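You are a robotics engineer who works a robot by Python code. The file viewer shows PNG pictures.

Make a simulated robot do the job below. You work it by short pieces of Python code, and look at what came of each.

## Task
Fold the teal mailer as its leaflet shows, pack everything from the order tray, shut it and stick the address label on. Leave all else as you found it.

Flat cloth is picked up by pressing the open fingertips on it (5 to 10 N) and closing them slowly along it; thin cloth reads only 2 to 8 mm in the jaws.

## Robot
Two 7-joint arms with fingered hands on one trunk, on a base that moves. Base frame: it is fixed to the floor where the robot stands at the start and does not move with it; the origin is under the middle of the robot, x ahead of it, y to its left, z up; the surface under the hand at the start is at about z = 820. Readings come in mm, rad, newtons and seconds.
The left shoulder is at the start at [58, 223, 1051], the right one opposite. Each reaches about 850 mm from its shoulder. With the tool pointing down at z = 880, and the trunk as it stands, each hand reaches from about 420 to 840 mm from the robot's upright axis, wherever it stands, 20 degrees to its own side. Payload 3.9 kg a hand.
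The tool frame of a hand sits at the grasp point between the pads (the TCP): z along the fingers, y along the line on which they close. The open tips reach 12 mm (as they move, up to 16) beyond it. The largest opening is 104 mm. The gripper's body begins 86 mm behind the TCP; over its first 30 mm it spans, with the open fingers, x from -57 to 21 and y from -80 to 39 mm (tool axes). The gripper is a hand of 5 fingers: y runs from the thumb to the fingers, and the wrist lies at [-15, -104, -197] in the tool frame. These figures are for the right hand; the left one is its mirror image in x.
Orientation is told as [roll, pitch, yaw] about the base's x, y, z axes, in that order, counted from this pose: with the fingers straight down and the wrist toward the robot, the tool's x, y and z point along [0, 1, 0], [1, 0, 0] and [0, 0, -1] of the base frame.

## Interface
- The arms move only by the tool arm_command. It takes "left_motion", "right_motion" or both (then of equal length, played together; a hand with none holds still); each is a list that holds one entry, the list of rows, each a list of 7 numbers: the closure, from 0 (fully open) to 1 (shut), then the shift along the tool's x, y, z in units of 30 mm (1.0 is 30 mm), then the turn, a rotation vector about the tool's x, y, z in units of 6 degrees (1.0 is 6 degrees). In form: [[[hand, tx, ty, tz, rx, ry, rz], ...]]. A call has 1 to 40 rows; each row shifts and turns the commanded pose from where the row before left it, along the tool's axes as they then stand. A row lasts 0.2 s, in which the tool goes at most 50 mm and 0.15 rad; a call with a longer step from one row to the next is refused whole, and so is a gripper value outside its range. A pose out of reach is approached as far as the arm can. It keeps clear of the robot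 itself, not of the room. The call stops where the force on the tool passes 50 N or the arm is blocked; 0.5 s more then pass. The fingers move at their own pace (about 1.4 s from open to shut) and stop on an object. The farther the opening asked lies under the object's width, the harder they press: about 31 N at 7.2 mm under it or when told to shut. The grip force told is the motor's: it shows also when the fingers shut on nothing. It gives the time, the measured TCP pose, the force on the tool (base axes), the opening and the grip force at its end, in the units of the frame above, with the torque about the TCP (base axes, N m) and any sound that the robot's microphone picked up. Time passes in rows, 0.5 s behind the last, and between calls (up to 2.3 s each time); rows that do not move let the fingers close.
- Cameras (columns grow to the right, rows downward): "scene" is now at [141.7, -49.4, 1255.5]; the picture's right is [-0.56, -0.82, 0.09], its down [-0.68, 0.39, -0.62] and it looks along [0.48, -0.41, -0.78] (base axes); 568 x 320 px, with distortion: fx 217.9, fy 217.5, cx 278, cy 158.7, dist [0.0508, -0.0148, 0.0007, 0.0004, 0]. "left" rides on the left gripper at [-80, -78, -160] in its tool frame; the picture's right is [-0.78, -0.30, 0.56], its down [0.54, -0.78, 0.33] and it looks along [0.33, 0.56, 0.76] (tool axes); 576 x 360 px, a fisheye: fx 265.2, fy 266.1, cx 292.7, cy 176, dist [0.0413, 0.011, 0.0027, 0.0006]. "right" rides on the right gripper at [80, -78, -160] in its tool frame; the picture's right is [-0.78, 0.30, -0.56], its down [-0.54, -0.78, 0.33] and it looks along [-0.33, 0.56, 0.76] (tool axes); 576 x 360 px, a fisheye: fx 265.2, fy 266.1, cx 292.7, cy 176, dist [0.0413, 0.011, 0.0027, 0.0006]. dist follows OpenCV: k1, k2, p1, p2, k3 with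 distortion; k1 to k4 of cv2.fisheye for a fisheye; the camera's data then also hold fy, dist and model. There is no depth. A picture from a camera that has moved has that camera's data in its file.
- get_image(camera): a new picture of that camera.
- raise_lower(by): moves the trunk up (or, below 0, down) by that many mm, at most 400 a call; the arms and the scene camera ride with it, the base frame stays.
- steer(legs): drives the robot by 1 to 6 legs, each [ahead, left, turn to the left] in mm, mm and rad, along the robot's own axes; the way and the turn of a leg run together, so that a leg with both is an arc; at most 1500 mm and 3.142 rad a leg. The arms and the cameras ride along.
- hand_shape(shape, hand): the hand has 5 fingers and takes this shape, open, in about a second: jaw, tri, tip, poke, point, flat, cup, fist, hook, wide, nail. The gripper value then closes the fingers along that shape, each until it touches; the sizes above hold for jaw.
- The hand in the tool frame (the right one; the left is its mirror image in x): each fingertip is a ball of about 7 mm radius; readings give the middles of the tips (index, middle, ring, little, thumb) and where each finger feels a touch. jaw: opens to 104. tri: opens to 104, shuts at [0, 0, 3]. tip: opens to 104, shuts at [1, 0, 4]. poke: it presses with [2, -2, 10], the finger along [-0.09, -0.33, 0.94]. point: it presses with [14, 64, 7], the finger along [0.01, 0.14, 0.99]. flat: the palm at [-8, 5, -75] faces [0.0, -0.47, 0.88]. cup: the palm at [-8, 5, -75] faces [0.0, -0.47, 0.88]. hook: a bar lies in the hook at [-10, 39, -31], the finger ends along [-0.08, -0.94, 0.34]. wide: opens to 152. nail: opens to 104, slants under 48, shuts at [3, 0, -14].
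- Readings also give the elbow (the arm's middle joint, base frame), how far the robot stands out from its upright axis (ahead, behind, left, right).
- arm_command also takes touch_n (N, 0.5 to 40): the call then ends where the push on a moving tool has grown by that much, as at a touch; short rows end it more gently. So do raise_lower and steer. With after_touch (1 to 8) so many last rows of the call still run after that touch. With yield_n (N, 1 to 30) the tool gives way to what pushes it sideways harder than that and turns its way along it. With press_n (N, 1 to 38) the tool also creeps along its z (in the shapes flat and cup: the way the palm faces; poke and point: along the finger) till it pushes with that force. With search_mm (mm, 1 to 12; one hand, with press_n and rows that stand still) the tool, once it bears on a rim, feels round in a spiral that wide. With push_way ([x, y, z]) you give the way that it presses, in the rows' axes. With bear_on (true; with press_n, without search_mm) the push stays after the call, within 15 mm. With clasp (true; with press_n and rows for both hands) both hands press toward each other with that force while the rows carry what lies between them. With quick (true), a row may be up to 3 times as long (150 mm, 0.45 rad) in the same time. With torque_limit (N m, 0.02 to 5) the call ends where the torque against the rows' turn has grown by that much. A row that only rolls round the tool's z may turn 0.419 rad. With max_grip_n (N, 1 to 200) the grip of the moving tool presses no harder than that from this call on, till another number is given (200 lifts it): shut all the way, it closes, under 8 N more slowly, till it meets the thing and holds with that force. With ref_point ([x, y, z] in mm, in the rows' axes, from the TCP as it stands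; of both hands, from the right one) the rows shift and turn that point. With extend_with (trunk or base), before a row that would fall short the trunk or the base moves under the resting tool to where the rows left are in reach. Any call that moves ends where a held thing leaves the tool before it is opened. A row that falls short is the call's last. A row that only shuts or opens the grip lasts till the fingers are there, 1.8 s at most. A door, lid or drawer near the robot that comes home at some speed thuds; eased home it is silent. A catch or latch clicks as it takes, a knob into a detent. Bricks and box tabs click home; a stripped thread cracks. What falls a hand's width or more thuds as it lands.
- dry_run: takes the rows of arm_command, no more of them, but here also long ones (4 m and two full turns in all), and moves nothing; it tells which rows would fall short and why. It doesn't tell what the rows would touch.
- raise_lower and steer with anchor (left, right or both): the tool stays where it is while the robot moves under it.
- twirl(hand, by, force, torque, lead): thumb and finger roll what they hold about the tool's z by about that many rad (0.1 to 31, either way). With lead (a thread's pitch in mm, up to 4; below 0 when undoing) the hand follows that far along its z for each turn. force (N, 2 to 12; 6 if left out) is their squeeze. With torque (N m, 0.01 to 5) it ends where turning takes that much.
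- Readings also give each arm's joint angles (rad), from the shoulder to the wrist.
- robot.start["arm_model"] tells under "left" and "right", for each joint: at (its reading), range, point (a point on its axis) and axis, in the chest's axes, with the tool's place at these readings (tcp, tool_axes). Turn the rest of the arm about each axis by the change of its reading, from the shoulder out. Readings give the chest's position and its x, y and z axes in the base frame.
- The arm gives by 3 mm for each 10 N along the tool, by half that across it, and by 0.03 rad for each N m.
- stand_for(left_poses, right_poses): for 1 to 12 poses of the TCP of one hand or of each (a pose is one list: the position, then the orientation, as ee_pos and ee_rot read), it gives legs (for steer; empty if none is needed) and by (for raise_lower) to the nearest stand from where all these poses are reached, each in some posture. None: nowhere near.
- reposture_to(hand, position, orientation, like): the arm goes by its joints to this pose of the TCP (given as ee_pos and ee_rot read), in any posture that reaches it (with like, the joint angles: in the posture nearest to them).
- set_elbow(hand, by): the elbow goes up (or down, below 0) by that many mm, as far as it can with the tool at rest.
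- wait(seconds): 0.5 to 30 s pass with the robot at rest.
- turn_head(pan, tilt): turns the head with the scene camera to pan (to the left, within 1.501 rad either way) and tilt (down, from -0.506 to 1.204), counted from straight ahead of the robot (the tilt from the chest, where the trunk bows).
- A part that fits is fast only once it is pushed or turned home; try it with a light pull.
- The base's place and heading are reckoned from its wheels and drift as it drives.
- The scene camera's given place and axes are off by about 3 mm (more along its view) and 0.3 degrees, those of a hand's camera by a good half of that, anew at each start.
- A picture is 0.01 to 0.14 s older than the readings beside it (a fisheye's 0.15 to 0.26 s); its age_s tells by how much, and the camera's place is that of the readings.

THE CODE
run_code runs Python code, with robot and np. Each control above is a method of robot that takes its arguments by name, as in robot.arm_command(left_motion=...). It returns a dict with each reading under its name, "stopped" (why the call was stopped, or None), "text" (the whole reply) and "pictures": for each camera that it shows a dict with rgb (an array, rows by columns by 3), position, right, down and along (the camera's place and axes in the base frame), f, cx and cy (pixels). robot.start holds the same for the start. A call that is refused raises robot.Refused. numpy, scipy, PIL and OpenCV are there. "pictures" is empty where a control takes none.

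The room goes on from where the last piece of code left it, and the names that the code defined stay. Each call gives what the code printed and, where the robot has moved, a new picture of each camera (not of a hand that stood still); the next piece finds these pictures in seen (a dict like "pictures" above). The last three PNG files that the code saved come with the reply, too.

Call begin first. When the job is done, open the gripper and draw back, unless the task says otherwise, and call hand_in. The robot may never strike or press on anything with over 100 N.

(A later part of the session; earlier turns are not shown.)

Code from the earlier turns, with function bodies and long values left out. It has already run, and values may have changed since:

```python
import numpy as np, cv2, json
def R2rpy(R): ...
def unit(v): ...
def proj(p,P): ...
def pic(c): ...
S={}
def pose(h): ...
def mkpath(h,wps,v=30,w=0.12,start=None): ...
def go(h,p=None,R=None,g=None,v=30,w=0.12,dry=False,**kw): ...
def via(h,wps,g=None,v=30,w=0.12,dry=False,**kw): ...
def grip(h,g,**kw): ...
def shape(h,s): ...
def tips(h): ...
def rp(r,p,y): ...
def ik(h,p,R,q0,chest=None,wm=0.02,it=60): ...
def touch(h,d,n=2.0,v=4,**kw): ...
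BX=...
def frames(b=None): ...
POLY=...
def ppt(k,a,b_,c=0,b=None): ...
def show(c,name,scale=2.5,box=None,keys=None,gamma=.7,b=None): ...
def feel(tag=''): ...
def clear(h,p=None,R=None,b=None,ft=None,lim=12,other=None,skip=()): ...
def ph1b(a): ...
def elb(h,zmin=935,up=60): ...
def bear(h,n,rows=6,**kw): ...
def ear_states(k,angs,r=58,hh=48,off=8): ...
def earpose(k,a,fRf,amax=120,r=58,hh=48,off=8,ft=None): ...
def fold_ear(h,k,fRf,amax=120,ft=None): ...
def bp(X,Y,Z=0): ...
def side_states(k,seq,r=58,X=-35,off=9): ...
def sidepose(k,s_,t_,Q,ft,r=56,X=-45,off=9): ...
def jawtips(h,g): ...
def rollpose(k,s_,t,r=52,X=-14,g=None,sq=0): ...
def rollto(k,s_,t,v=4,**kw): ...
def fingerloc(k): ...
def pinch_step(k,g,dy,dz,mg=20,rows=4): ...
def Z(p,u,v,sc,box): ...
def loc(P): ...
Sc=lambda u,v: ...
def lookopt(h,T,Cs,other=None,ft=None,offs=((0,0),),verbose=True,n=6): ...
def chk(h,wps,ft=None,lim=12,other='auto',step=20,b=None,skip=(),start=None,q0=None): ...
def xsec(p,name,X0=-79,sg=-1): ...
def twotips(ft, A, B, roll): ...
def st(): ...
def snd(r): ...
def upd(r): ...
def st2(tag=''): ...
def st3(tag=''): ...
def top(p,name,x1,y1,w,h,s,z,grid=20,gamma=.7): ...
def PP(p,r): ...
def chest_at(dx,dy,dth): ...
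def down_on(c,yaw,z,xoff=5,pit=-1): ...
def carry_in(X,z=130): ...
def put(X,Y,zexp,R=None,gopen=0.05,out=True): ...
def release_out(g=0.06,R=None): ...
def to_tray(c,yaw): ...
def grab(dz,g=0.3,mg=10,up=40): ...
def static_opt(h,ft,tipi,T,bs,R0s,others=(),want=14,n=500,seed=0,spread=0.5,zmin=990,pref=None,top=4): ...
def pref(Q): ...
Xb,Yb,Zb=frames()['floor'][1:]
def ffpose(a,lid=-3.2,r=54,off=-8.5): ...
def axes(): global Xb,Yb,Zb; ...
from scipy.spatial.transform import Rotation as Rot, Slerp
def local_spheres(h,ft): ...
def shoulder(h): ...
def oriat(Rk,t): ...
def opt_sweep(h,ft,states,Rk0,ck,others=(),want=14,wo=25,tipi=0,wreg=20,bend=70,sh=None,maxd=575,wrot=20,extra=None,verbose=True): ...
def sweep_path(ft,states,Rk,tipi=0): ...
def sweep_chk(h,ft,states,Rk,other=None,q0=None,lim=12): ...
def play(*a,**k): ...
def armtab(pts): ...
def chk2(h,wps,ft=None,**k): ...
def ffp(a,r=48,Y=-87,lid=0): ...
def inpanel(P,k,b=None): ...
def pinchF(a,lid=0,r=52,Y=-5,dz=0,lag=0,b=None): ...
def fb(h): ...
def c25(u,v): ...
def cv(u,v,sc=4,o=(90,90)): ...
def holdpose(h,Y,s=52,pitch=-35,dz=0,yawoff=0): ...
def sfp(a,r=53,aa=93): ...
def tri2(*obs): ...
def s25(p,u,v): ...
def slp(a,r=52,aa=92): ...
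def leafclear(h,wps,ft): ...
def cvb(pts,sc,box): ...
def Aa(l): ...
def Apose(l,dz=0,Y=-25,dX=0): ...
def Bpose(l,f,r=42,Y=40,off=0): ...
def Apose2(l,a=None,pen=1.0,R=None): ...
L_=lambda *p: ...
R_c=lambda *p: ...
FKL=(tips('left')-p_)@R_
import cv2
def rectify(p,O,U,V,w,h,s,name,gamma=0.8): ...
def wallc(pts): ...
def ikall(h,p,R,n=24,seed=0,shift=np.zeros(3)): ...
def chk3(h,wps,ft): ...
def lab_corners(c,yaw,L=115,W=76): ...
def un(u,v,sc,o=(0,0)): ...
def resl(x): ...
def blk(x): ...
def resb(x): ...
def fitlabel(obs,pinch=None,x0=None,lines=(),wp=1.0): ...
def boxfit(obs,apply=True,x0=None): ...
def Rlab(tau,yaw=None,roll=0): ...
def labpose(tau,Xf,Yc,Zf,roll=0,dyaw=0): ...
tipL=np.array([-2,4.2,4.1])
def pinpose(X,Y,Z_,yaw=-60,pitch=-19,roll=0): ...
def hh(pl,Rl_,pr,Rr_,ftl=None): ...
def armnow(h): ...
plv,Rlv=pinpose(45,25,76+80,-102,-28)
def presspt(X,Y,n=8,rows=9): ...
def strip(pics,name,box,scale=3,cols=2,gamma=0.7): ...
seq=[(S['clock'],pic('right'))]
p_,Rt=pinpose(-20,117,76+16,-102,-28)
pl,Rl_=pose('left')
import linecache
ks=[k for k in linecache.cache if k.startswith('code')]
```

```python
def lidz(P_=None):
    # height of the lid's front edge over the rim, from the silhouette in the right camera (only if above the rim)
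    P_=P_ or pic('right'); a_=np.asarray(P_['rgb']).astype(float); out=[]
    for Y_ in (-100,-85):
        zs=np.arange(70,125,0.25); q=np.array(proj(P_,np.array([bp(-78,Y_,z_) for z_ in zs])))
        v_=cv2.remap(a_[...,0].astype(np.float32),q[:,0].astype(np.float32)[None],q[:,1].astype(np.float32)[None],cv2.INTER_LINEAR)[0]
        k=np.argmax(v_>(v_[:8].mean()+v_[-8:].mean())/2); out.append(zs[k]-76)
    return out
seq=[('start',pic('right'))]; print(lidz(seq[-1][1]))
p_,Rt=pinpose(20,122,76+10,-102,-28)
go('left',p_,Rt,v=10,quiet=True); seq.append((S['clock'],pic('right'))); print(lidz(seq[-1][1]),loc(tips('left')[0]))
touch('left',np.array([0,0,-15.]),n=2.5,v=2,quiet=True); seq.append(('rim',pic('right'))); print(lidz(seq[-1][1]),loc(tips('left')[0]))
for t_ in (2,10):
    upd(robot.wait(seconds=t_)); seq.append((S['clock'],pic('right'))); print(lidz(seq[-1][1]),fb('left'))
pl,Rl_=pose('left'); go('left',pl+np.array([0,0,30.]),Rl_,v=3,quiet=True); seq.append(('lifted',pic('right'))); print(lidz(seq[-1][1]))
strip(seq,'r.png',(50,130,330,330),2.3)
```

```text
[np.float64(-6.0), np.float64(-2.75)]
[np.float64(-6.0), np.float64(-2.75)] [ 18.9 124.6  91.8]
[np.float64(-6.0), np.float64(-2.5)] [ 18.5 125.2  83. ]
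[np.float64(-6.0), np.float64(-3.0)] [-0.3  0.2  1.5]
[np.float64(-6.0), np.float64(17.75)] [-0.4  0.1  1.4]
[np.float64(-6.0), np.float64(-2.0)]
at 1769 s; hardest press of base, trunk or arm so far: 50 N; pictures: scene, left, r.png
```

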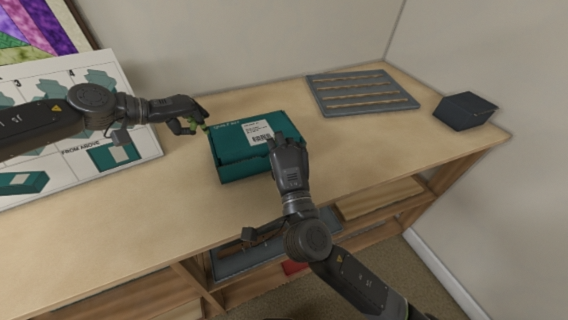

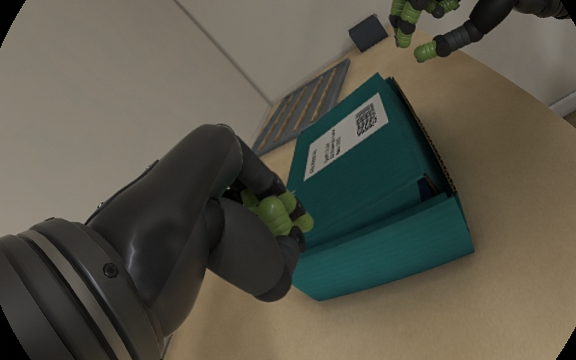

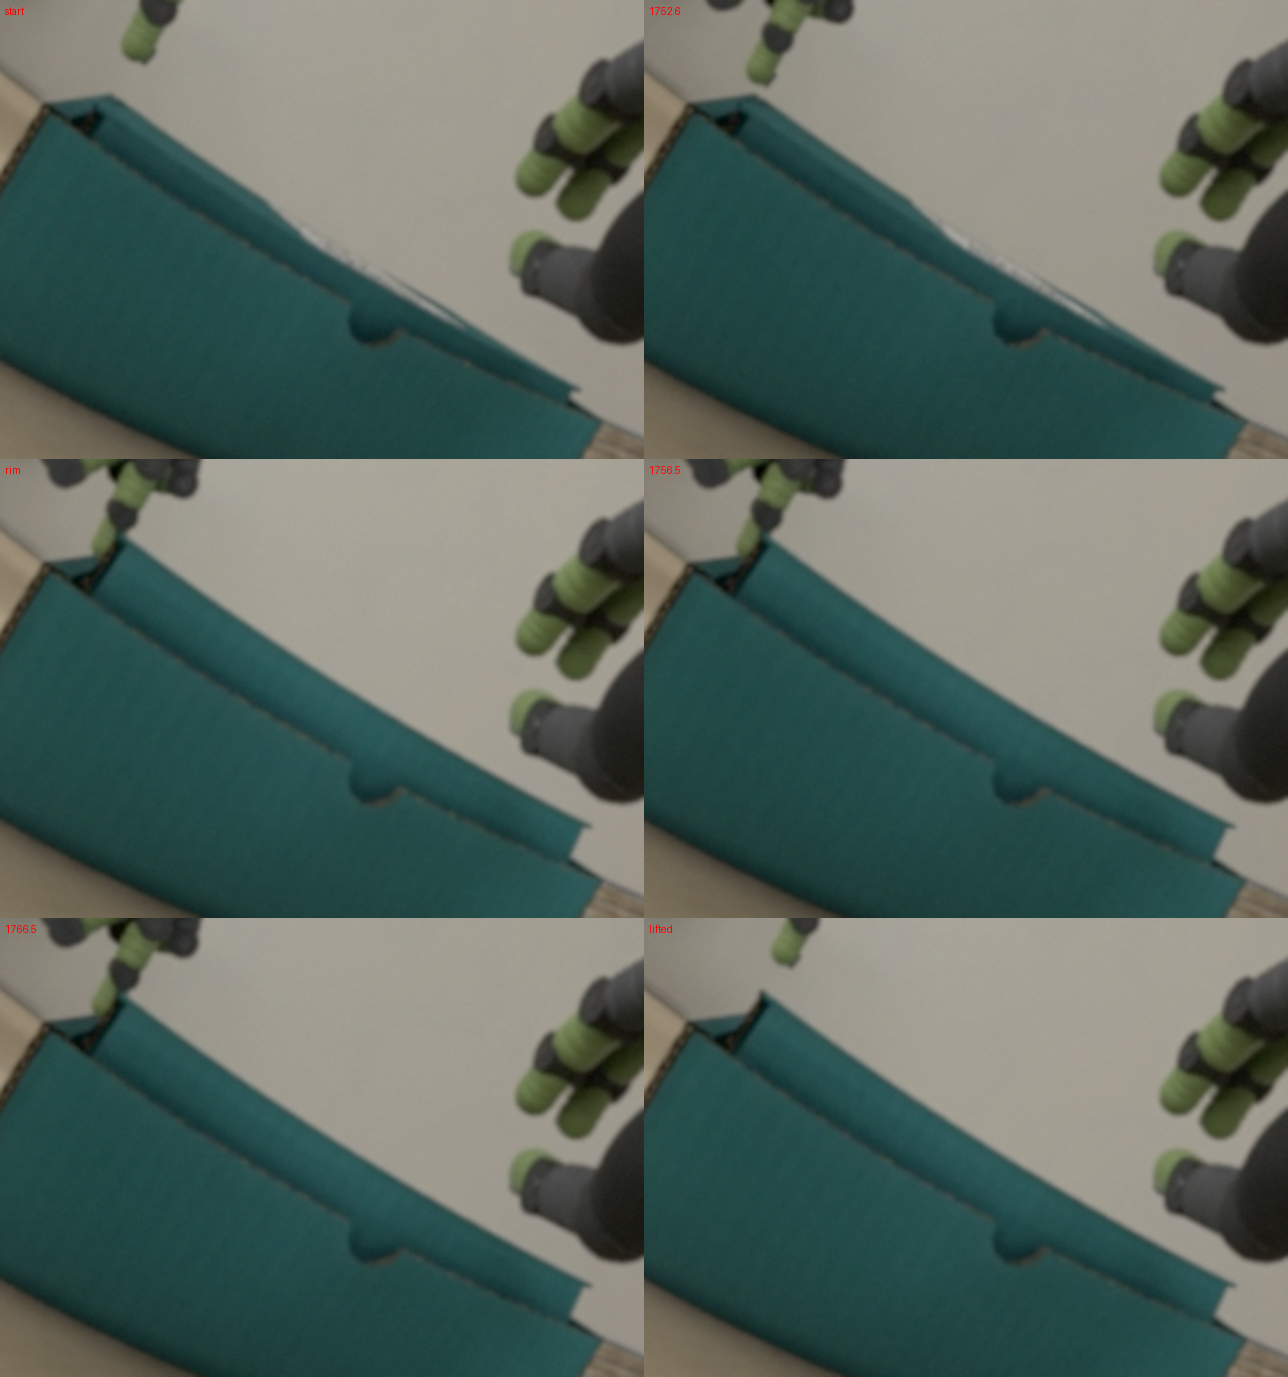

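```python
go('left',plv,Rlv,v=15,quiet=True); robot.wait(seconds=0.5); Pb=pic('left')
p_,Rt=pinpose(10,-30,76+22,-102,-28)
go('left',p_,Rt,v=14,quiet=True)
touch('left',np.array([0,0,-32.]),n=2.0,v=3,quiet=True); print(loc(tips('left')[0]))
pl,Rl_=pose('left'); pw=(Rl_.T@np.array([0,0,-1.])).tolist()
play({'left':[(pl,Rl_)]*4},press_n=2,push_way=pw,quiet=True)
pl,Rl_=pose('left')
play({'left':[(pl+Yb*1.5*(i+1),Rl_) for i in range(10)]},press_n=2,push_way=pw,quiet=True)
feel('rub'); print(loc(tips('left')[0]),fb('left'),S.get('left_touch'))
pl,Rl_=pose('left'); go('left',pl+np.array([0,0,30.]),Rl_,v=5,quiet=True)
go('left',plv,Rlv,v=15,quiet=True); robot.wait(seconds=0.5); Pa=pic('left')
strip([('before',Pb),('after',Pa)],'l.png',(300,110,576,360),2.8,gamma=0.8)
```

```text
[ 10.8 -27.7  80.9]
rub L [-0.26, -0.85, 1.51] [0] R [-0.17, -0.06, 0.2] []
[ 7.9 -7.4 81.4] [ 0.1 -0.9  1.5] [[-4.8, -2.0, 8.7], None, None, None, None]
at 1785 s; hardest press of base, trunk or arm so far: 50 N; pictures: scene, left, l.png
```

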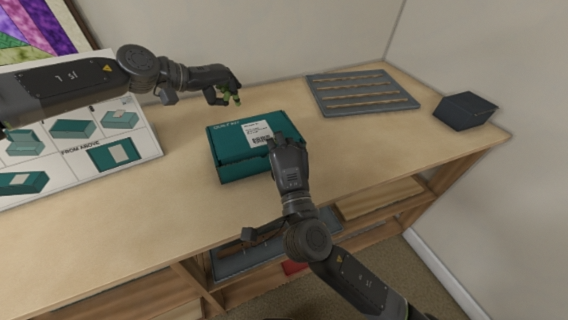

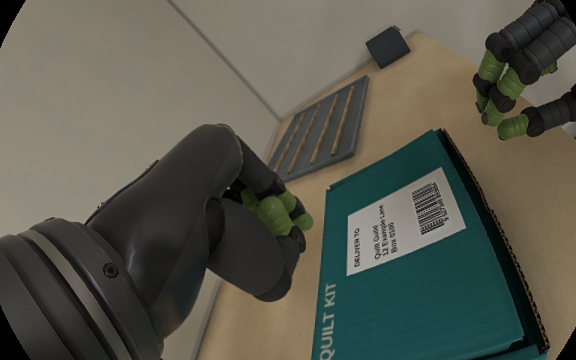

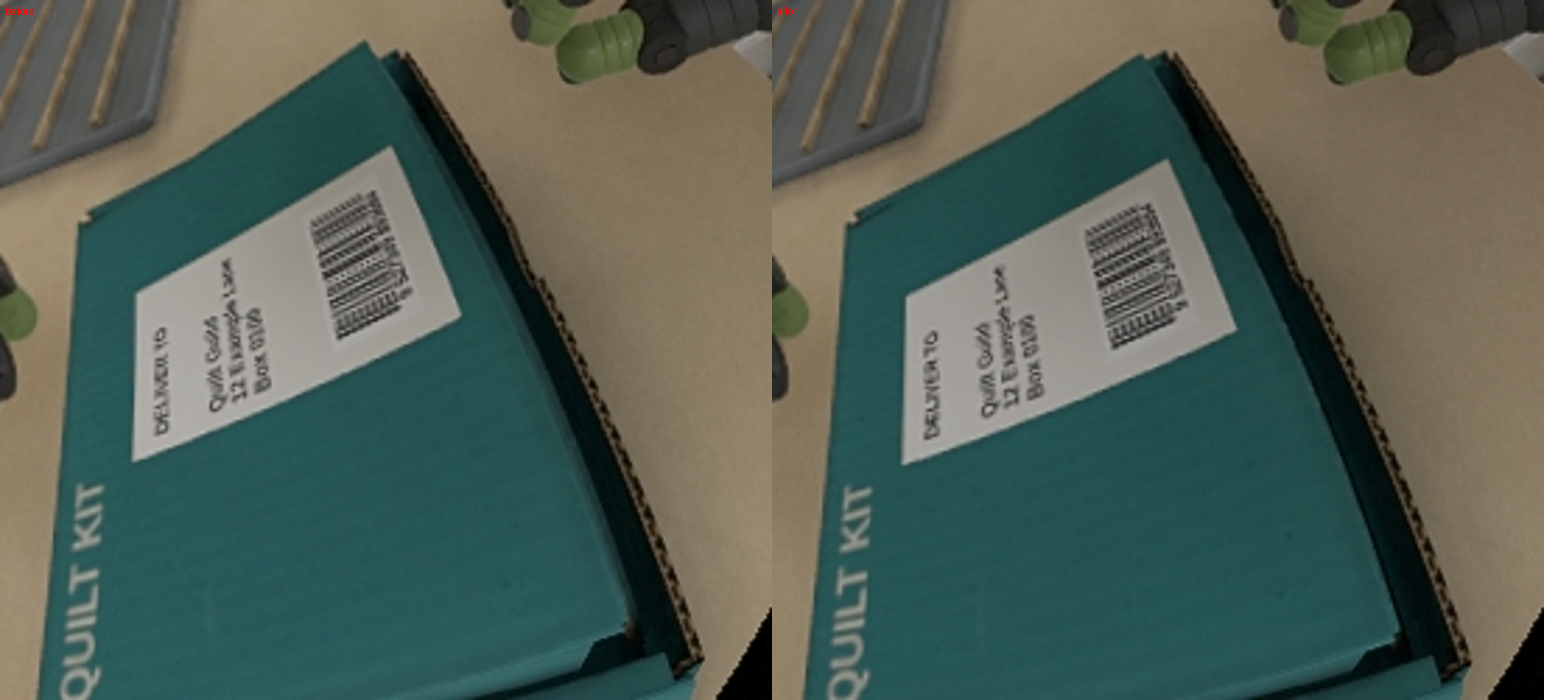

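```python
def lidang(P_):
    # silhouette of the lid's front edge against the wall, right camera
    a_=np.asarray(P_['rgb']).astype(np.float32); out=[]
    for Y_ in (-100,-90,-80):
        zs=np.arange(60,130,0.25); q=np.array(proj(P_,np.array([bp(-79,Y_,z_) for z_ in zs])))
        v_=cv2.remap(a_[...,0],q[:,0].astype(np.float32)[None],q[:,1].astype(np.float32)[None],cv2.INTER_LINEAR)[0]
        k=np.where(v_<70)[0]; out.append(zs[k.max()]-76 if len(k) else np.nan)
    return np.round(out,1)
def wake(tag=''):
    p_,Rt=pinpose(20,122,76+22,-102,-28); go('left',p_,Rt,v=14,quiet=True)
    touch('left',np.array([0,0,-28.]),n=2.5,v=3,quiet=True)
    pl,Rl_=pose('left'); play({'left':[(pl,Rl_)]*10},press_n=3,push_way=(Rl_.T@np.array([0,0,-1.])).tolist(),quiet=True)
    P_=pic('right'); print('awake',tag,lidang(P_))
    pl,Rl_=pose('left'); go('left',pl+np.array([0,0,30.]),Rl_,v=8,quiet=True); return P_
seq=[('start',pic('right'))]; print(lidang(seq[0][1]))
ok=True
for Y_ in (-90,-45,0,45,90):
    p_,Rt=pinpose(76,Y_,76,-102,-28); q_,e_,mg_,pts_=ik('left',p_,Rt,np.array(S['left_joint angles']),it=60); print(Y_,round(e_,1),round(mg_,2),leafclear('left',[(p_,Rt)],FKL)); ok&=e_<2
if ok:
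    for Y_ in (-90,-45,0,45,90): presspt(77,Y_-3,n=16,rows=14)
    seq.append(('pressed',pic('right')))
    seq.append(('awake',wake())); seq.append(('after',pic('right')))
    strip(seq,'r.png',(50,130,330,330),2.3)
```

```text
[53.8 53.8 53.8]
-90 0.0 0.76 146
-45 0.0 0.86 123
0 0.0 0.88 103
45 0.0 0.9 88
90 0.0 0.94 78
(77, -93) touch at [ 78.1 -89.4  83.5] pressed [ 76.  -89.8  80.7] F [-0.1, 2.5, 15.5] [-0.53, 2.58, 14.03] [[-4.3, 4.4, 11.1], None, None, None, None] None
(77, -48) touch at [ 74.5 -43.8  82.7] pressed [ 75.3 -44.7  80.9] F [-1.1, 3.7, 15.4] [-0.83, 3.35, 14.27] [[-4.1, 3.4, 10.3], None, None, None, None] None
(77, -3) touch at [75.2 -0.1 80.6] pressed [74.6  0.5 80.1] F [-0.3, 0.9, 15.8] [-0.1, 2.35, 13.8] [[-3.4, 0.7, 7.8], None, None, None, None] None
(77, 42) touch at [75.7 45.5 81.4] pressed [74.8 45.9 80.6] F [-0.6, 4.1, 15.5] [-0.64, 3.42, 14.12] [[-4.2, 2.4, 9.7], None, None, None, None] None
(77, 87) touch at [76.1 90.5 82.3] pressed [75.9 92.3 80.7] F [-0.8, 2.0, 17.0] [-0.36, 2.09, 14.17] [[-3.5, 3.3, 10.3], None, None, None, None] None
awake  [53.8 53.8 53.8]
at 1832 s; hardest press of base, trunk or arm so far: 50 N; pictures: scene, left, r.png
```

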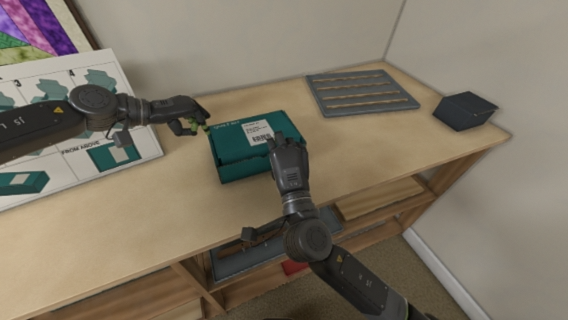

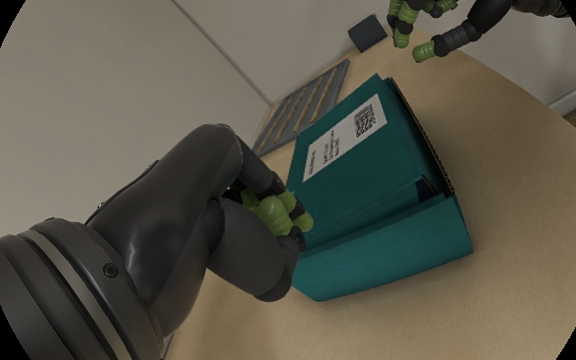

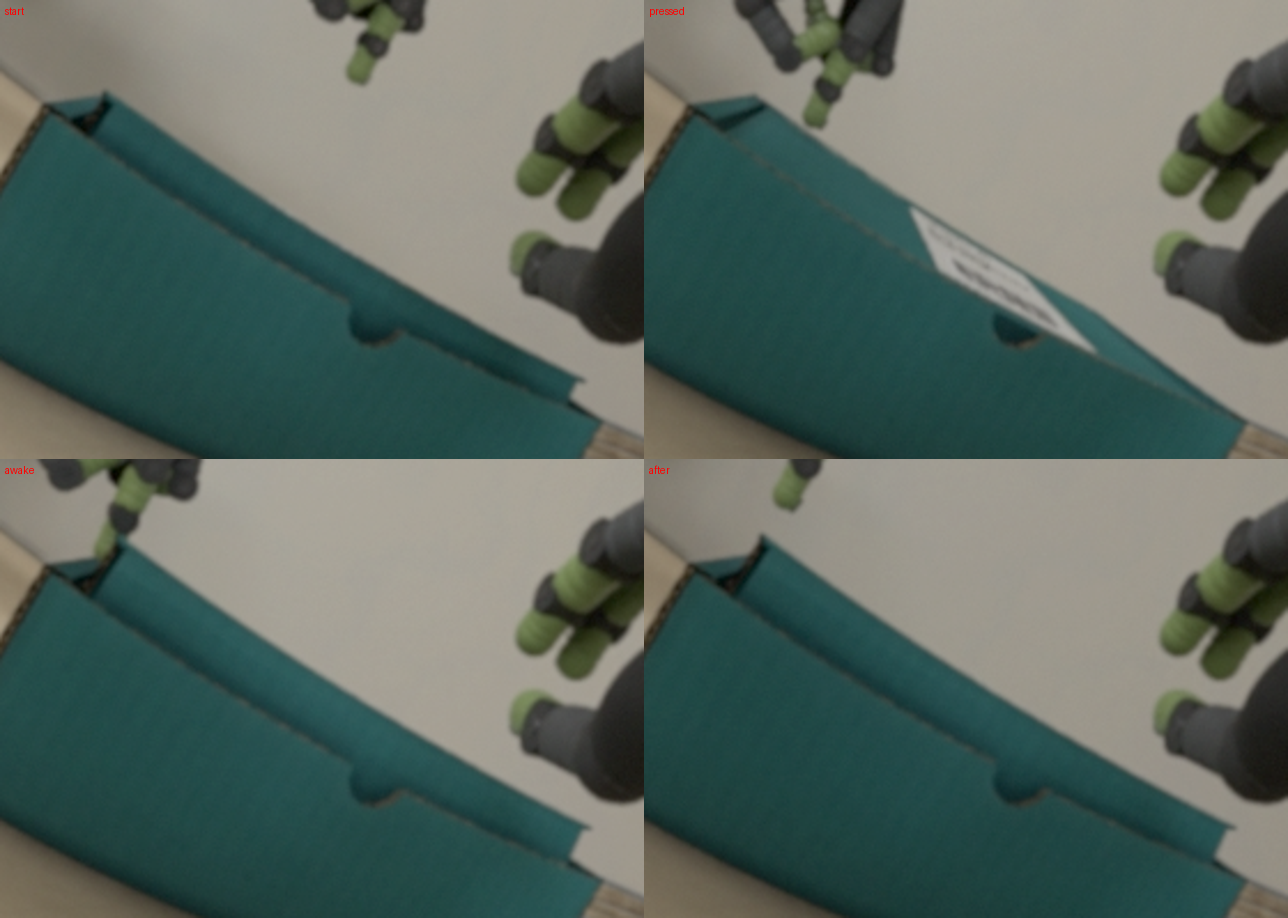

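```python
BX.update(lid=83.7,fF=96); axes()
def bb(th,f): return dict(BX,lid=90-th,fF=f)
def Lface(th,f,r,Y,Rt,off=0):
    return ppt('fF',r,Y,-8.5-off,bb(th,f))-Rt@tipL,Rt
print(loc(ppt('fF',0,0,0,bb(6.3,96))),loc(ppt('fF',67,0,0,bb(6.3,96))),loc(ppt('fF',9,0,-8.5,bb(6.3,96))),POLY['fF'])
print(jawtips('right',0.3).round(1),jawtips('right',0.15).round(1))
def Redge(th,f,Y=-35,dep=3,tilt=0,back=0):
    b=bb(th,f); o,A_,B_,N_=frames(b)['fF']
    Rt=rp(0,-(90-(th+90-f))-tilt,BX['yaw'])
    return ppt('fF',33,Y,dep-back,b),Rt
p_,Rt=Redge(36,97); print(Rt.round(2),[np.round(v_,2) for v_ in frames(bb(36,97))['fF']])
qL=np.array(S['left_joint angles'])
for ro,pi,ya in ((0,-45,-70),(0,-50,-60),(0,-40,-60),(-15,-35,-85),(15,-35,-85),(0,-50,-80)):
    Rt=rp(ro,pi,ya); fd=Rt@np.array([0.09,-0.33,0.94]); print((ro,pi,ya),'finger',np.round([fd@Xb,fd@Yb,fd[2]],2))
    for th,f,r_ in ((6.3,96,9),(36,99,9),(34,100,35),(18,104,35)):
        p_,_=Lface(th,f,r_,65,Rt); q_,e_,mg_,pts_=ik('left',p_,Rt,qL,it=80)
        print('   ',th,'ik',round(e_,1),round(mg_,2),'tab',round(armtab(pts_)),'R now',hh(p_,Rt,*pose('right')),'R grip',hh(p_,Rt,*Redge(36,97)),clear('left',p_,Rt,bb(th,f),FKL,14))
```

```text
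[-78.5  -0.   93.8] [-78.9  -0.   26.8] [-87.1  -0.   84.8] [(0, -109), (55, -109), (64, -105), (67, -96), (67, 96), (64, 105), (55, 109), (0, 109)]
[[  5.8  42.6   3.5]
 [-11.2  43.6   4.3]
 [-27.5  44.1   0.1]
 [-43.   45.1 -14. ]
 [  0.6 -43.1   2.5]] [[  5.8  50.6   3.5]
 [-11.2  51.6   4.3]
 [-27.5  52.    0.1]
 [-43.   53.  -14. ]
 [  0.6 -51.    2.5]]
[[ 0.39  0.45  0.81]
 [ 0.92 -0.19 -0.34]
 [ 0.    0.87 -0.48]] [array([576.23, -51.87, 992.72]), array([-0.45,  0.19, -0.87]), array([0.39, 0.92, 0.  ]), array([ 0.81, -0.34, -0.48])]
(0, -45, -70) finger [ 0.36 -0.26 -0.9 ]
    6.3 ik 0.0 0.22 tab 94 R now (14, 'cam', 'cam') R grip (46, 'cam', 'cam') F:tip0 2 | lid:f0 2,tip0 4 | fF:tip0 0,f0 2
    36 ik 0.0 0.22 tab 176 R now (78, 'tip0', 'f0') R grip (71, 'cam', 'cam') lid:tip0 4,f0 7 | fF:tip0 1,f0 7
    34 ik 0.0 0.2 tab 147 R now (58, 'cam', 'cam') R grip (55, 'cam', 'cam') lid:f2 10,f3 10 | fF:tip0 0,f0 6,f2 10,f3 11
    18 ik 0.0 0.23 tab 101 R now (19, 'cam', 'cam') R grip (45, 'cam', 'cam') F:tip0 8 | lid:f2 -1,f3 1,f1 3,f0 4 | fF:f2 -1,tip0 0,f0 1,f3 3 | fL:f3 5,f2 13
(0, -50, -60) finger [ 0.46 -0.24 -0.86]
    6.3 ik 0.0 0.21 tab 79 R now (-21, 'cam', 'cam') R grip (26, 'cam', 'cam') F:tip0 2 | lid:f0 3,tip0 4 | fF:tip0 0,f0 3
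    36 ik 0.0 0.17 tab 161 R now (60, 'cam', 'cam') R grip (38, 'cam', 'cam') lid:tip0 4,f0 8 | fF:tip0 1,f0 8
    34 ik 0.0 0.16 tab 132 R now (29, 'cam', 'cam') R grip (24, 'cam', 'cam') fF:tip0 0,f0 7
    18 ik 0.0 0.21 tab 86 R now (-15, 'cam', 'cam') R grip (22, 'cam', 'cam') F:tip0 8 | lid:f2 2,f3 5,f1 6,f0 6 | fF:tip0 0,f0 1,f2 2,f1 6 | fL:f3 11
(0, -40, -60) finger [ 0.33 -0.14 -0.93]
    6.3 ik 0.0 0.18 tab 108 R now (6, 'cam', 'cam') R grip (14, 'cam', 'cam') F:tip0 2 | lid:f0 1,tip0 4 | fF:tip0 0,f0 1
    36 ik 0.0 0.19 tab 190 R now (78, 'tip0', 'f0') R grip (58, 'cam', 'cam') lid:tip0 4,f0 6 | fF:tip0 1,f0 6
    34 ik 0.0 0.16 tab 161 R now (61, 'cam', 'cam') R grip (36, 'cam', 'cam') lid:f2 12,f0 13 | fF:tip0 0,f0 5,f2 12
    18 ik 0.0 0.18 tab 115 R now (14, 'cam', 'cam') R grip (14, 'cam', 'cam') F:tip0 8 | lid:f2 2,f0 2,f1 3,f3 4 | fF:f0 -1,tip0 0,f2 2,f1 3 | fL:f3 11
(-15, -35, -85) finger [-0.02 -0.31 -0.95]
    6.3 ik 0.0 0.5 tab 113 R now (68, 'f0', 'tip0') R grip (80, 'f0', 'thumb') F:tip0 2 | lid:f0 -1,tip0 4 | fF:f0 -1,tip0 0
    36 ik 0.0 0.45 tab 196 R now (78, 'tip0', 'f0') R grip (76, 'f0', 'f0') lid:tip0 4,f0 5 | fF:tip0 1,f0 5
    34 ik 0.0 0.5 tab 167 R now (69, 'f0', 'tip0') R grip (76, 'f0', 'f0') lid:tip2 -3,f2 -3,f1 2,f3 4 | fF:f2 -3,tip2 0,tip0 0,f1 2 | fL:f3 4,tip3 4,tip2 5,f2 8
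    18 ik 0.0 0.51 tab 120 R now (69, 'f0', 'tip0') R grip (80, 'f0', 'thumb') F:tip0 8 | lid:f1 -9,tip2 -7,f2 -5,tip1 -2 | fF:f1 -8,f0 -5,tip1 -3,tip0 0 | fL:tip2 -7,f3 -1,tip3 2,f2 5
(15, -35, -85) finger [ 0.4  -0.06 -0.91]
    6.3 ik 0.0 0.22 tab 121 R now (21, 'cam', 'cam') R grip (46, 'cam', 'cam') F:tip0 2 | lid:f0 2,tip0 4 | fF:tip0 1,f0 2
    36 ik 0.0 0.25 tab 203 R now (76, 'f0', 'f0') R grip (70, 'f0', 'f0') lid:tip0 4,f0 8 | fF:tip0 1,f0 8
    34 ik 0.0 0.22 tab 174 R now (62, 'f0', 'f0') R grip (60, 'cam', 'cam') fF:tip0 1,f0 7
    18 ik 0.0 0.23 tab 128 R now (27, 'cam', 'cam') R grip (46, 'cam', 'cam') F:tip0 8 | lid:f2 6,f1 6,f0 7,f3 9 | fF:tip0 1,f0 2,f2 6,f1 6
(0, -50, -80) finger [ 0.35 -0.38 -0.86]
    6.3 ik 0.0 0.32 tab 79 R now (40, 'cam', 'cam') R grip (80, 'cam', 'cam') F:tip0 2 | lid:f0 3,tip0 4 | fF:tip0 0,f0 3
    36 ik 0.0 0.3 tab 161 R now (78, 'tip0', 'f0') R grip (78, 'f0', 'f0') lid:tip0 4,f0 8 | fF:tip0 1,f0 8
    34 ik 0.0 0.28 tab 132 R now (69, 'f0', 'tip0') R grip (79, 'f0', 'f0') lid:f3 4,f2 7,f1 14 | fF:tip0 0,f3 6,f0 7,f2 7 | fL:f3 11
    18 ik 0.0 0.32 tab 86 R now (44, 'cam', 'cam') R grip (79, 'cam', 'cam') F:tip0 8 | lid:f2 -5,f3 0,f1 2,f0 6 | fF:f2 -5,tip0 0,f0 1,f1 2 | fL:f3 0,f2 7
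at 1832 s; hardest press of base, trunk or arm so far: 50 N; pictures: none, as the robot has not moved
```

```python
for ro,pi,ya in ((20,-45,-90),(25,-45,-95),(15,-50,-85),(25,-40,-90),(30,-45,-100),(20,-52,-90)):
    Rt=rp(ro,pi,ya); fd=Rt@np.array([0.09,-0.33,0.94]); print((ro,pi,ya),'finger',np.round([fd@Xb,fd@Yb,fd[2]],2))
    for th,f,r_ in ((6.3,96,9),(36,99,9),(18,104,35)):
        p_,_=Lface(th,f,r_,70,Rt); q_,e_,mg_,pts_=ik('left',p_,Rt,qL,it=80)
        print('   ',th,'ik',round(e_,1),round(mg_,2),q_.round(1),'tab',round(armtab(pts_)),hh(p_,Rt,*pose('right')),hh(p_,Rt,*Redge(36,97)),clear('left',p_,Rt,bb(th,f),FKL,9))
q_=np.array(S['right_joint angles'])
JE=jawtips('right',0.36)
for th,f,tl in ((36,97,8),(36,85,8),(34,70,8),(32,55,10),(30,42,12)):
    p_,Rt=Redge(th,f,tilt=tl); q_,e_,mg_,pts_=ik('right',p_,Rt,q_,it=80)
    print(th,f,loc(p_),np.degrees(R2rpy(Rt)).round(),'ik',round(e_,1),round(mg_,2),q_.round(2),pts_[3].round(),'tab',round(armtab(pts_)),clear('right',p_,Rt,bb(th,f),JE,16))
```

```text
(20, -45, -90) finger [ 0.52 -0.18 -0.84]
    6.3 ik 0.0 0.23 [ 1.3  1.  -1.7  2.3 -0.5 -0.8  1.5] tab 91 (18, 'cam', 'cam') (68, 'cam', 'cam') F:tip0 2 | lid:tip0 4,f0 4 | fF:tip0 1,f0 4
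    36 ik 0.0 0.22 [ 1.6  1.1 -1.7  2.3 -0.1 -0.7  1.4] tab 173 (72, 'cam', 'cam') (72, 'cam', 'cam') lid:tip0 4 | fF:tip0 1
    18 ik 0.0 0.24 [ 1.3  1.  -1.7  2.3 -0.5 -0.8  1.5] tab 98 (21, 'cam', 'cam') (65, 'cam', 'cam') F:tip0 8 | lid:f2 6,f3 8 | fF:tip0 1,f0 4,f2 6
(25, -45, -95) finger [ 0.56 -0.18 -0.81]
    6.3 ik 0.0 0.24 [ 1.3  1.  -1.7  2.3 -0.5 -0.7  1.5] tab 88 (21, 'cam', 'cam') (74, 'cam', 'cam') F:tip0 2 | lid:tip0 4,f0 5 | fF:tip0 1,f0 5
    36 ik 0.0 0.23 [ 1.6  1.1 -1.7  2.3 -0.2 -0.7  1.4] tab 171 (68, 'cam', 'cam') (72, 'cam', 'cam') lid:tip0 4 | fF:tip0 1
    18 ik 0.0 0.24 [ 1.3  1.  -1.7  2.3 -0.5 -0.7  1.5] tab 95 (23, 'cam', 'cam') (71, 'cam', 'cam') F:tip0 8 | lid:f2 8 | fF:tip0 1,f0 5,f2 8
(15, -50, -85) finger [ 0.51 -0.26 -0.82]
    6.3 ik 0.0 0.25 [ 1.2  1.  -1.6  2.3 -0.6 -0.8  1.6] tab 79 (15, 'cam', 'cam') (69, 'cam', 'cam') F:tip0 2 | lid:f0 4,tip0 4 | fF:tip0 1,f0 4
    36 ik 0.0 0.22 [ 1.5  1.1 -1.7  2.3 -0.3 -0.7  1.6] tab 161 (66, 'cam', 'cam') (68, 'cam', 'cam') lid:tip0 4 | fF:tip0 1
    18 ik 0.0 0.25 [ 1.2  1.  -1.6  2.3 -0.6 -0.8  1.6] tab 85 (17, 'cam', 'cam') (66, 'cam', 'cam') F:tip0 8 | lid:f2 4,f3 5,f1 9 | fF:tip0 1,f0 4,f2 4,f3 8
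(25, -40, -90) finger [ 0.55 -0.06 -0.84]
    6.3 ik 0.0 0.2 [ 1.4  1.  -1.7  2.3 -0.3 -0.9  1.3] tab 102 (4, 'cam', 'cam') (54, 'cam', 'cam') F:tip0 2 | lid:f0 4,tip0 4 | fF:tip0 1,f0 4
    36 ik 0.0 0.2 [ 1.7  1.  -1.8  2.3  0.  -0.8  1.3] tab 184 (66, 'cam', 'cam') (60, 'cam', 'cam') lid:tip0 4 | fF:tip0 1
    18 ik 0.0 0.2 [ 1.4  1.  -1.7  2.3 -0.3 -0.9  1.3] tab 109 (7, 'cam', 'cam') (52, 'cam', 'cam') F:tip0 8 | fF:tip0 1,f0 4
(30, -45, -100) finger [ 0.6  -0.18 -0.78]
    6.3 ik 0.0 0.25 [ 1.3  1.1 -1.7  2.3 -0.6 -0.7  1.5] tab 85 (26, 'cam', 'cam') (78, 'palm', 'cam') F:tip0 2 | lid:tip0 4,f0 6 | fF:tip0 1,f0 6
    36 ik 0.0 0.23 [ 1.6  1.1 -1.7  2.3 -0.3 -0.6  1.4] tab 167 (65, 'cam', 'cam') (74, 'cam', 'cam') lid:tip0 4 | fF:tip0 1
    18 ik 0.0 0.25 [ 1.3  1.1 -1.7  2.3 -0.6 -0.7  1.4] tab 92 (27, 'cam', 'cam') (78, 'cam', 'cam') F:tip0 8 | fF:tip0 1,f0 6
(20, -52, -90) finger [ 0.56 -0.28 -0.78]
    6.3 ik 0.0 0.27 [ 1.1  1.  -1.6  2.2 -0.7 -0.8  1.7] tab 70 (19, 'cam', 'cam') (77, 'cam', 'cam') F:tip0 2 | lid:tip0 4,f0 5 | fF:tip0 1,f0 5
    36 ik 0.0 0.23 [ 1.5  1.1 -1.7  2.3 -0.4 -0.7  1.6] tab 152 (59, 'cam', 'cam') (68, 'cam', 'cam') lid:tip0 4 | fF:tip0 1
    18 ik 0.0 0.27 [ 1.2  1.  -1.6  2.2 -0.7 -0.7  1.7] tab 77 (20, 'cam', 'cam') (73, 'cam', 'cam') F:tip0 8 | lid:f2 6,f3 6 | fF:tip0 1,f0 5,f2 6,f3 9
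36 97 [-61.9 -35.  140.9] [  0. -69. -23.] ik 0.0 0.55 [ 0.56  0.33 -0.83  1.97 -0.85 -0.61  1.24] [ 62. -61. 828.] tab 74 F:thumb 14 | lid:tip0 -1,tip1 0,tip2 0,f0 9 | fF:tip0 -1,tip1 0,tip2 0,tip4 3
36 85 [-67.9 -35.  144.3] [  0. -57. -23.] ik 0.0 0.45 [ 0.73  0.4  -0.91  2.07 -0.42 -0.87  1.01] [  75. -103.  862.] tab 117 lid:tip0 -2,tip1 -1,tip2 0,f0 9 | fF:tip0 -1,tip1 0,tip2 0,tip4 3
34 70 [-76.7 -35.  144.8] [  0. -44. -23.] ik 0.0 0.4 [ 0.89  0.42 -0.94  2.11 -0.07 -1.13  0.89] [  97. -130.  896.] tab 144 lid:tip0 -2,tip1 -1,tip2 0,f0 9 | fF:tip0 -1,tip1 0,tip2 0,tip4 3
32 55 [-84.1 -35.  146.2] [ -0. -33. -23.] ik 0.0 0.42 [ 1.06  0.43 -0.98  2.1   0.2  -1.31  0.89] [ 117. -154.  938.] tab 160 lid:tip0 -3,tip1 -2,tip2 0,f0 10 | fF:tip0 -2,tip1 0,tip2 0,tip4 4
30 42 [-89.5 -35.  147.2] [  0. -24. -23.] ik 0.0 0.47 [ 1.27  0.47 -1.11  2.05  0.45 -1.38  0.98] [ 128. -178.  994.] tab 191 lid:tip0 -2,tip1 -2,tip2 1,f0 11 | fF:tip0 -1,tip1 0,tip2 1,thumb 5
at 1832 s; hardest press of base, trunk or arm so far: 50 N; pictures: none, as the robot has not moved
```

```python
pl,Rl_=pose('left'); FKL=(tips('left')-pl)@Rl_; print(FKL.round(1)); tipL=FKL[0].copy()
RF=rp(30,-45,-100)
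pR,RR_=pose('right')
pW=bp(-135,-55,140); RW=rp(0,-69,BX['yaw'])
go('right',pW,RW,v=12,w=0.06,quiet=True); shape('right','jaw'); grip('right',0.3,max_grip_n=8)
pR,RR_=pose('right'); JE=(tips('right')-pR)@RR_; print(JE.round(1),armnow('right'))
pA,_=Lface(6.3,96,9,68,RF,off=14)
wL=[(pl+np.array([0,0,25.]),Rl_),(pA+np.array([0,0,50.])-10*Xb+15*Yb,RF),(pA,RF)]
chk3('left',wL,FKL); print(min(hh(p_,R_,pR,RR_)[0] for p_,R_ in mkpath('left',wL,v=20,w=0.15)))
via('left',wL,dry=True)
```

```text
[[ -3.4  -0.3   2.2]
 [  9.1  -4.2 -47. ]
 [ 25.6  -7.4 -54.6]
 [ 37.1  -7.8 -61.2]
 [ -5.   -2.9 -39.9]]
  | left_mean force: [-0.14, 0.15, -0.16]
  | right_mean force: [-0.04, -0.18, 0.05]
  | right joints allow a turn about the tool's z of: [1.047, -2.269]
  | hardest press of base, trunk or arm so far: 50 N
  | stops so far: 1
right [475.0, -68.7, 961.9] rpy [0.2, -68.9, -23.1] F [-0.1, 0.4, -0.6] w 76.2 g 0.1
[[  6.5  42.3   4.4]
 [-11.6  43.3   4.7]
 [-28.6  44.    0.7]
 [-43.   45.6 -12.7]
 [ -0.1 -43.7   4.1]] (98, [-8.2, -57.0, 821.1], [0.391, 0.473, -0.78, 2.211, -0.848, -0.637, 1.208])
   11 [556.  33. 909.] ik 0 F:tip0 13 | fF:tip0 14
n 12 ik worst 0.0 margin 0.10 elbow zmin 1026 end elbow [ 634.  512. 1026.]
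   arm-table clearance min 87
   wall: arm 970 hand 873 [ 1.25  1.04 -1.66  2.29 -0.57 -0.74  1.41]
91
every row is in reach
left fingertips at the last pose, as now bent (base frame): [[555.0, 31.0, 908.0], [547.0, 70.0, 940.0], [558.0, 81.0, 948.0], [567.0, 89.0, 956.0], [535.0, 62.0, 931.0]]
at 1836 s; hardest press of base, trunk or arm so far: 50 N; pictures: scene, right
```

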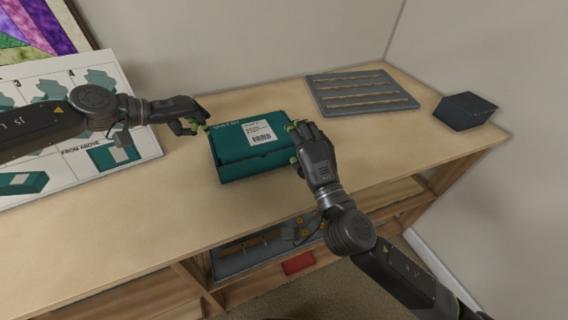

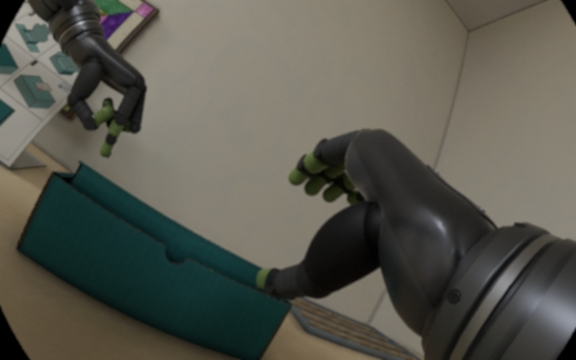

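```python
tipL=np.array([-2.6,0.3,3.4]); FKL[0]=tipL
pA,_=Lface(6.3,96,9,68,RF,off=14)
wL=[(pl+np.array([0,0,25.]),Rl_),(pA+np.array([0,0,50.])-10*Xb+15*Yb,RF),(pA,RF)]
via('left',wL,v=14,w=0.08)
def ltip(): p_,R_=pose('left'); return p_+R_@tipL
print(loc(ltip()),loc(tips('left')[0]),armnow('left'))
robot.wait(seconds=0.5)
PL2=pic('left'); PR2=pic('right')
show(PL2,'l.png',4,(230,80,500,320),keys=['lid','fF','F']); show(PR2,'r.png',4.5,(20,110,300,340),keys=['lid','fF','F'])
print(proj(PL2,ltip()),proj(PR2,ltip()))
```

```text
| left joints allow a turn about the tool's z of: [5.061, -2.269]
  | hardest press of base, trunk or arm so far: 50 N
  | stops so far: 1
left [553.8, 34.4, 909.7] rpy [29.9, -45.1, -99.7] F [-0.4, -0.5, 0.5] w 0.0 g 0.0
[-102.4   67.6   85.4] [-103.9   68.2   85.4] (90, [647.1, 476.6, 1095.9], [1.684, 0.958, -2.166, 2.306, -0.681, -0.916, 1.705])
[[301.88817683 226.9189685 ]] [[103.43400784 200.74150024]]
at 1841 s; hardest press of base, trunk or arm so far: 50 N; pictures: scene, left, l.png, r.png
```

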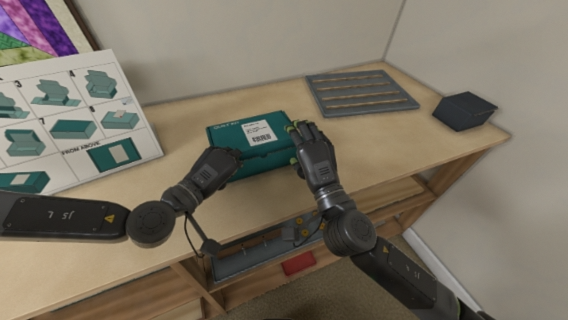

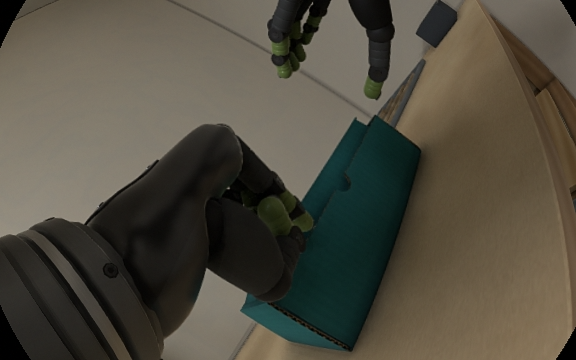

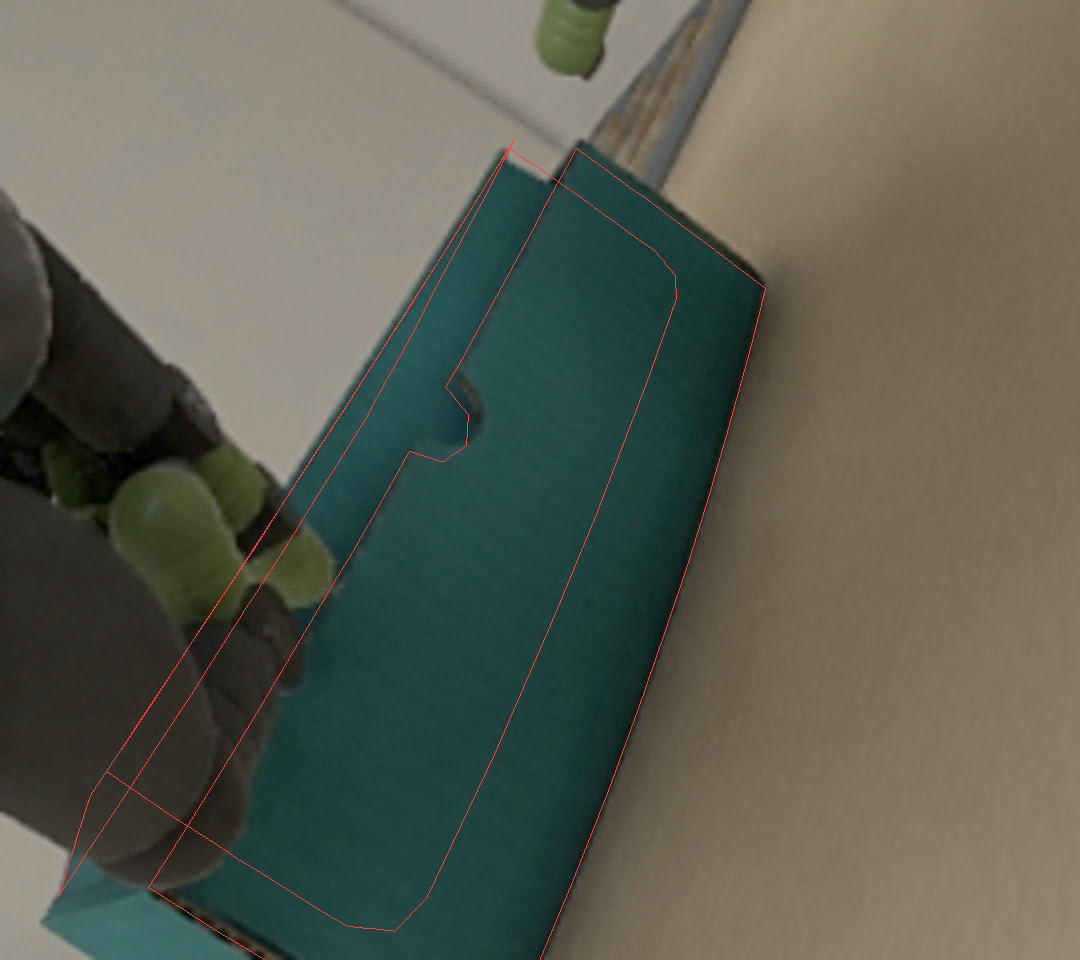

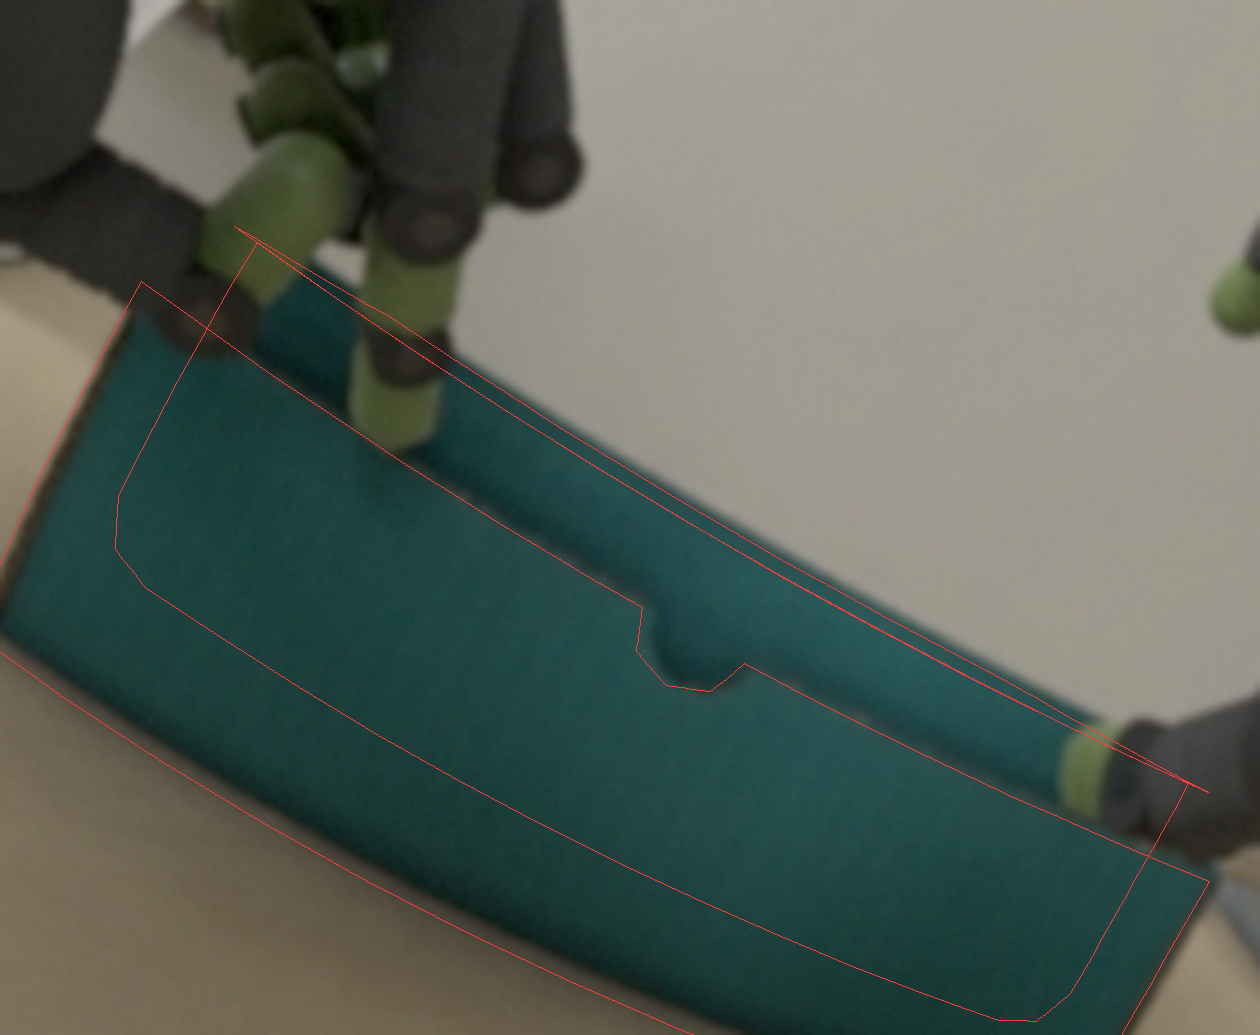

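```python
touch('left',Xb*20,n=1.6,v=1.5,quiet=True); print(S['stopped'],loc(ltip()),S.get('left_touch'))
feel('t'); print(fb('left'))
HG=lambda: bp(82.5,0,76)
def liftarc(dth,n=2.0,step=1.0):
    pl,Rl_=pose('left'); t0=ltip(); N_=int(round(abs(dth)/step)); path=[]
    for i in range(1,N_+1):
        M=Rot.from_rotvec(Yb*np.radians(dth*i/N_)).as_matrix(); t_=HG()+M@(t0-HG()); path.append((pl+t_-t0,Rl_))
    M=Rot.from_rotvec(Yb*np.radians(dth/2)).as_matrix(); d=M@(HG()-t0); d-=Yb*(d@Yb); d=unit(d)
    print('end',loc(path[-1][0]+Rl_@tipL),'push',(d@Xb).round(2),d[2].round(2))
    play({'left':path},press_n=n,push_way=(Rl_.T@d).tolist(),quiet=True)
    print(S['stopped'],loc(ltip()),S.get('left_touch'),S['left_contact_force'])
if S.get('left_touch') and S['left_touch'][0]:
    liftarc(9)
    feel('l'); print(fb('left'),loc(ltip()))
PL2=pic('left'); PR2=pic('right')
show(PL2,'l.png',3,(230,60,520,360),keys=['lid','fF','F'],b=bb(15.3,100)); show(PR2,'r.png',3.5,(0,90,330,350),keys=['lid','fF','F'],b=bb(15.3,100))
```

```text
None [-82.3  69.3  87.6] None
t L [-0.04, 0.12, 0.15] [] R [0.02, 0.25, 0.14] []
[-0.1  0.1  0.2]
at 1844 s; hardest press of base, trunk or arm so far: 50 N; pictures: scene, left, l.png, r.png
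```

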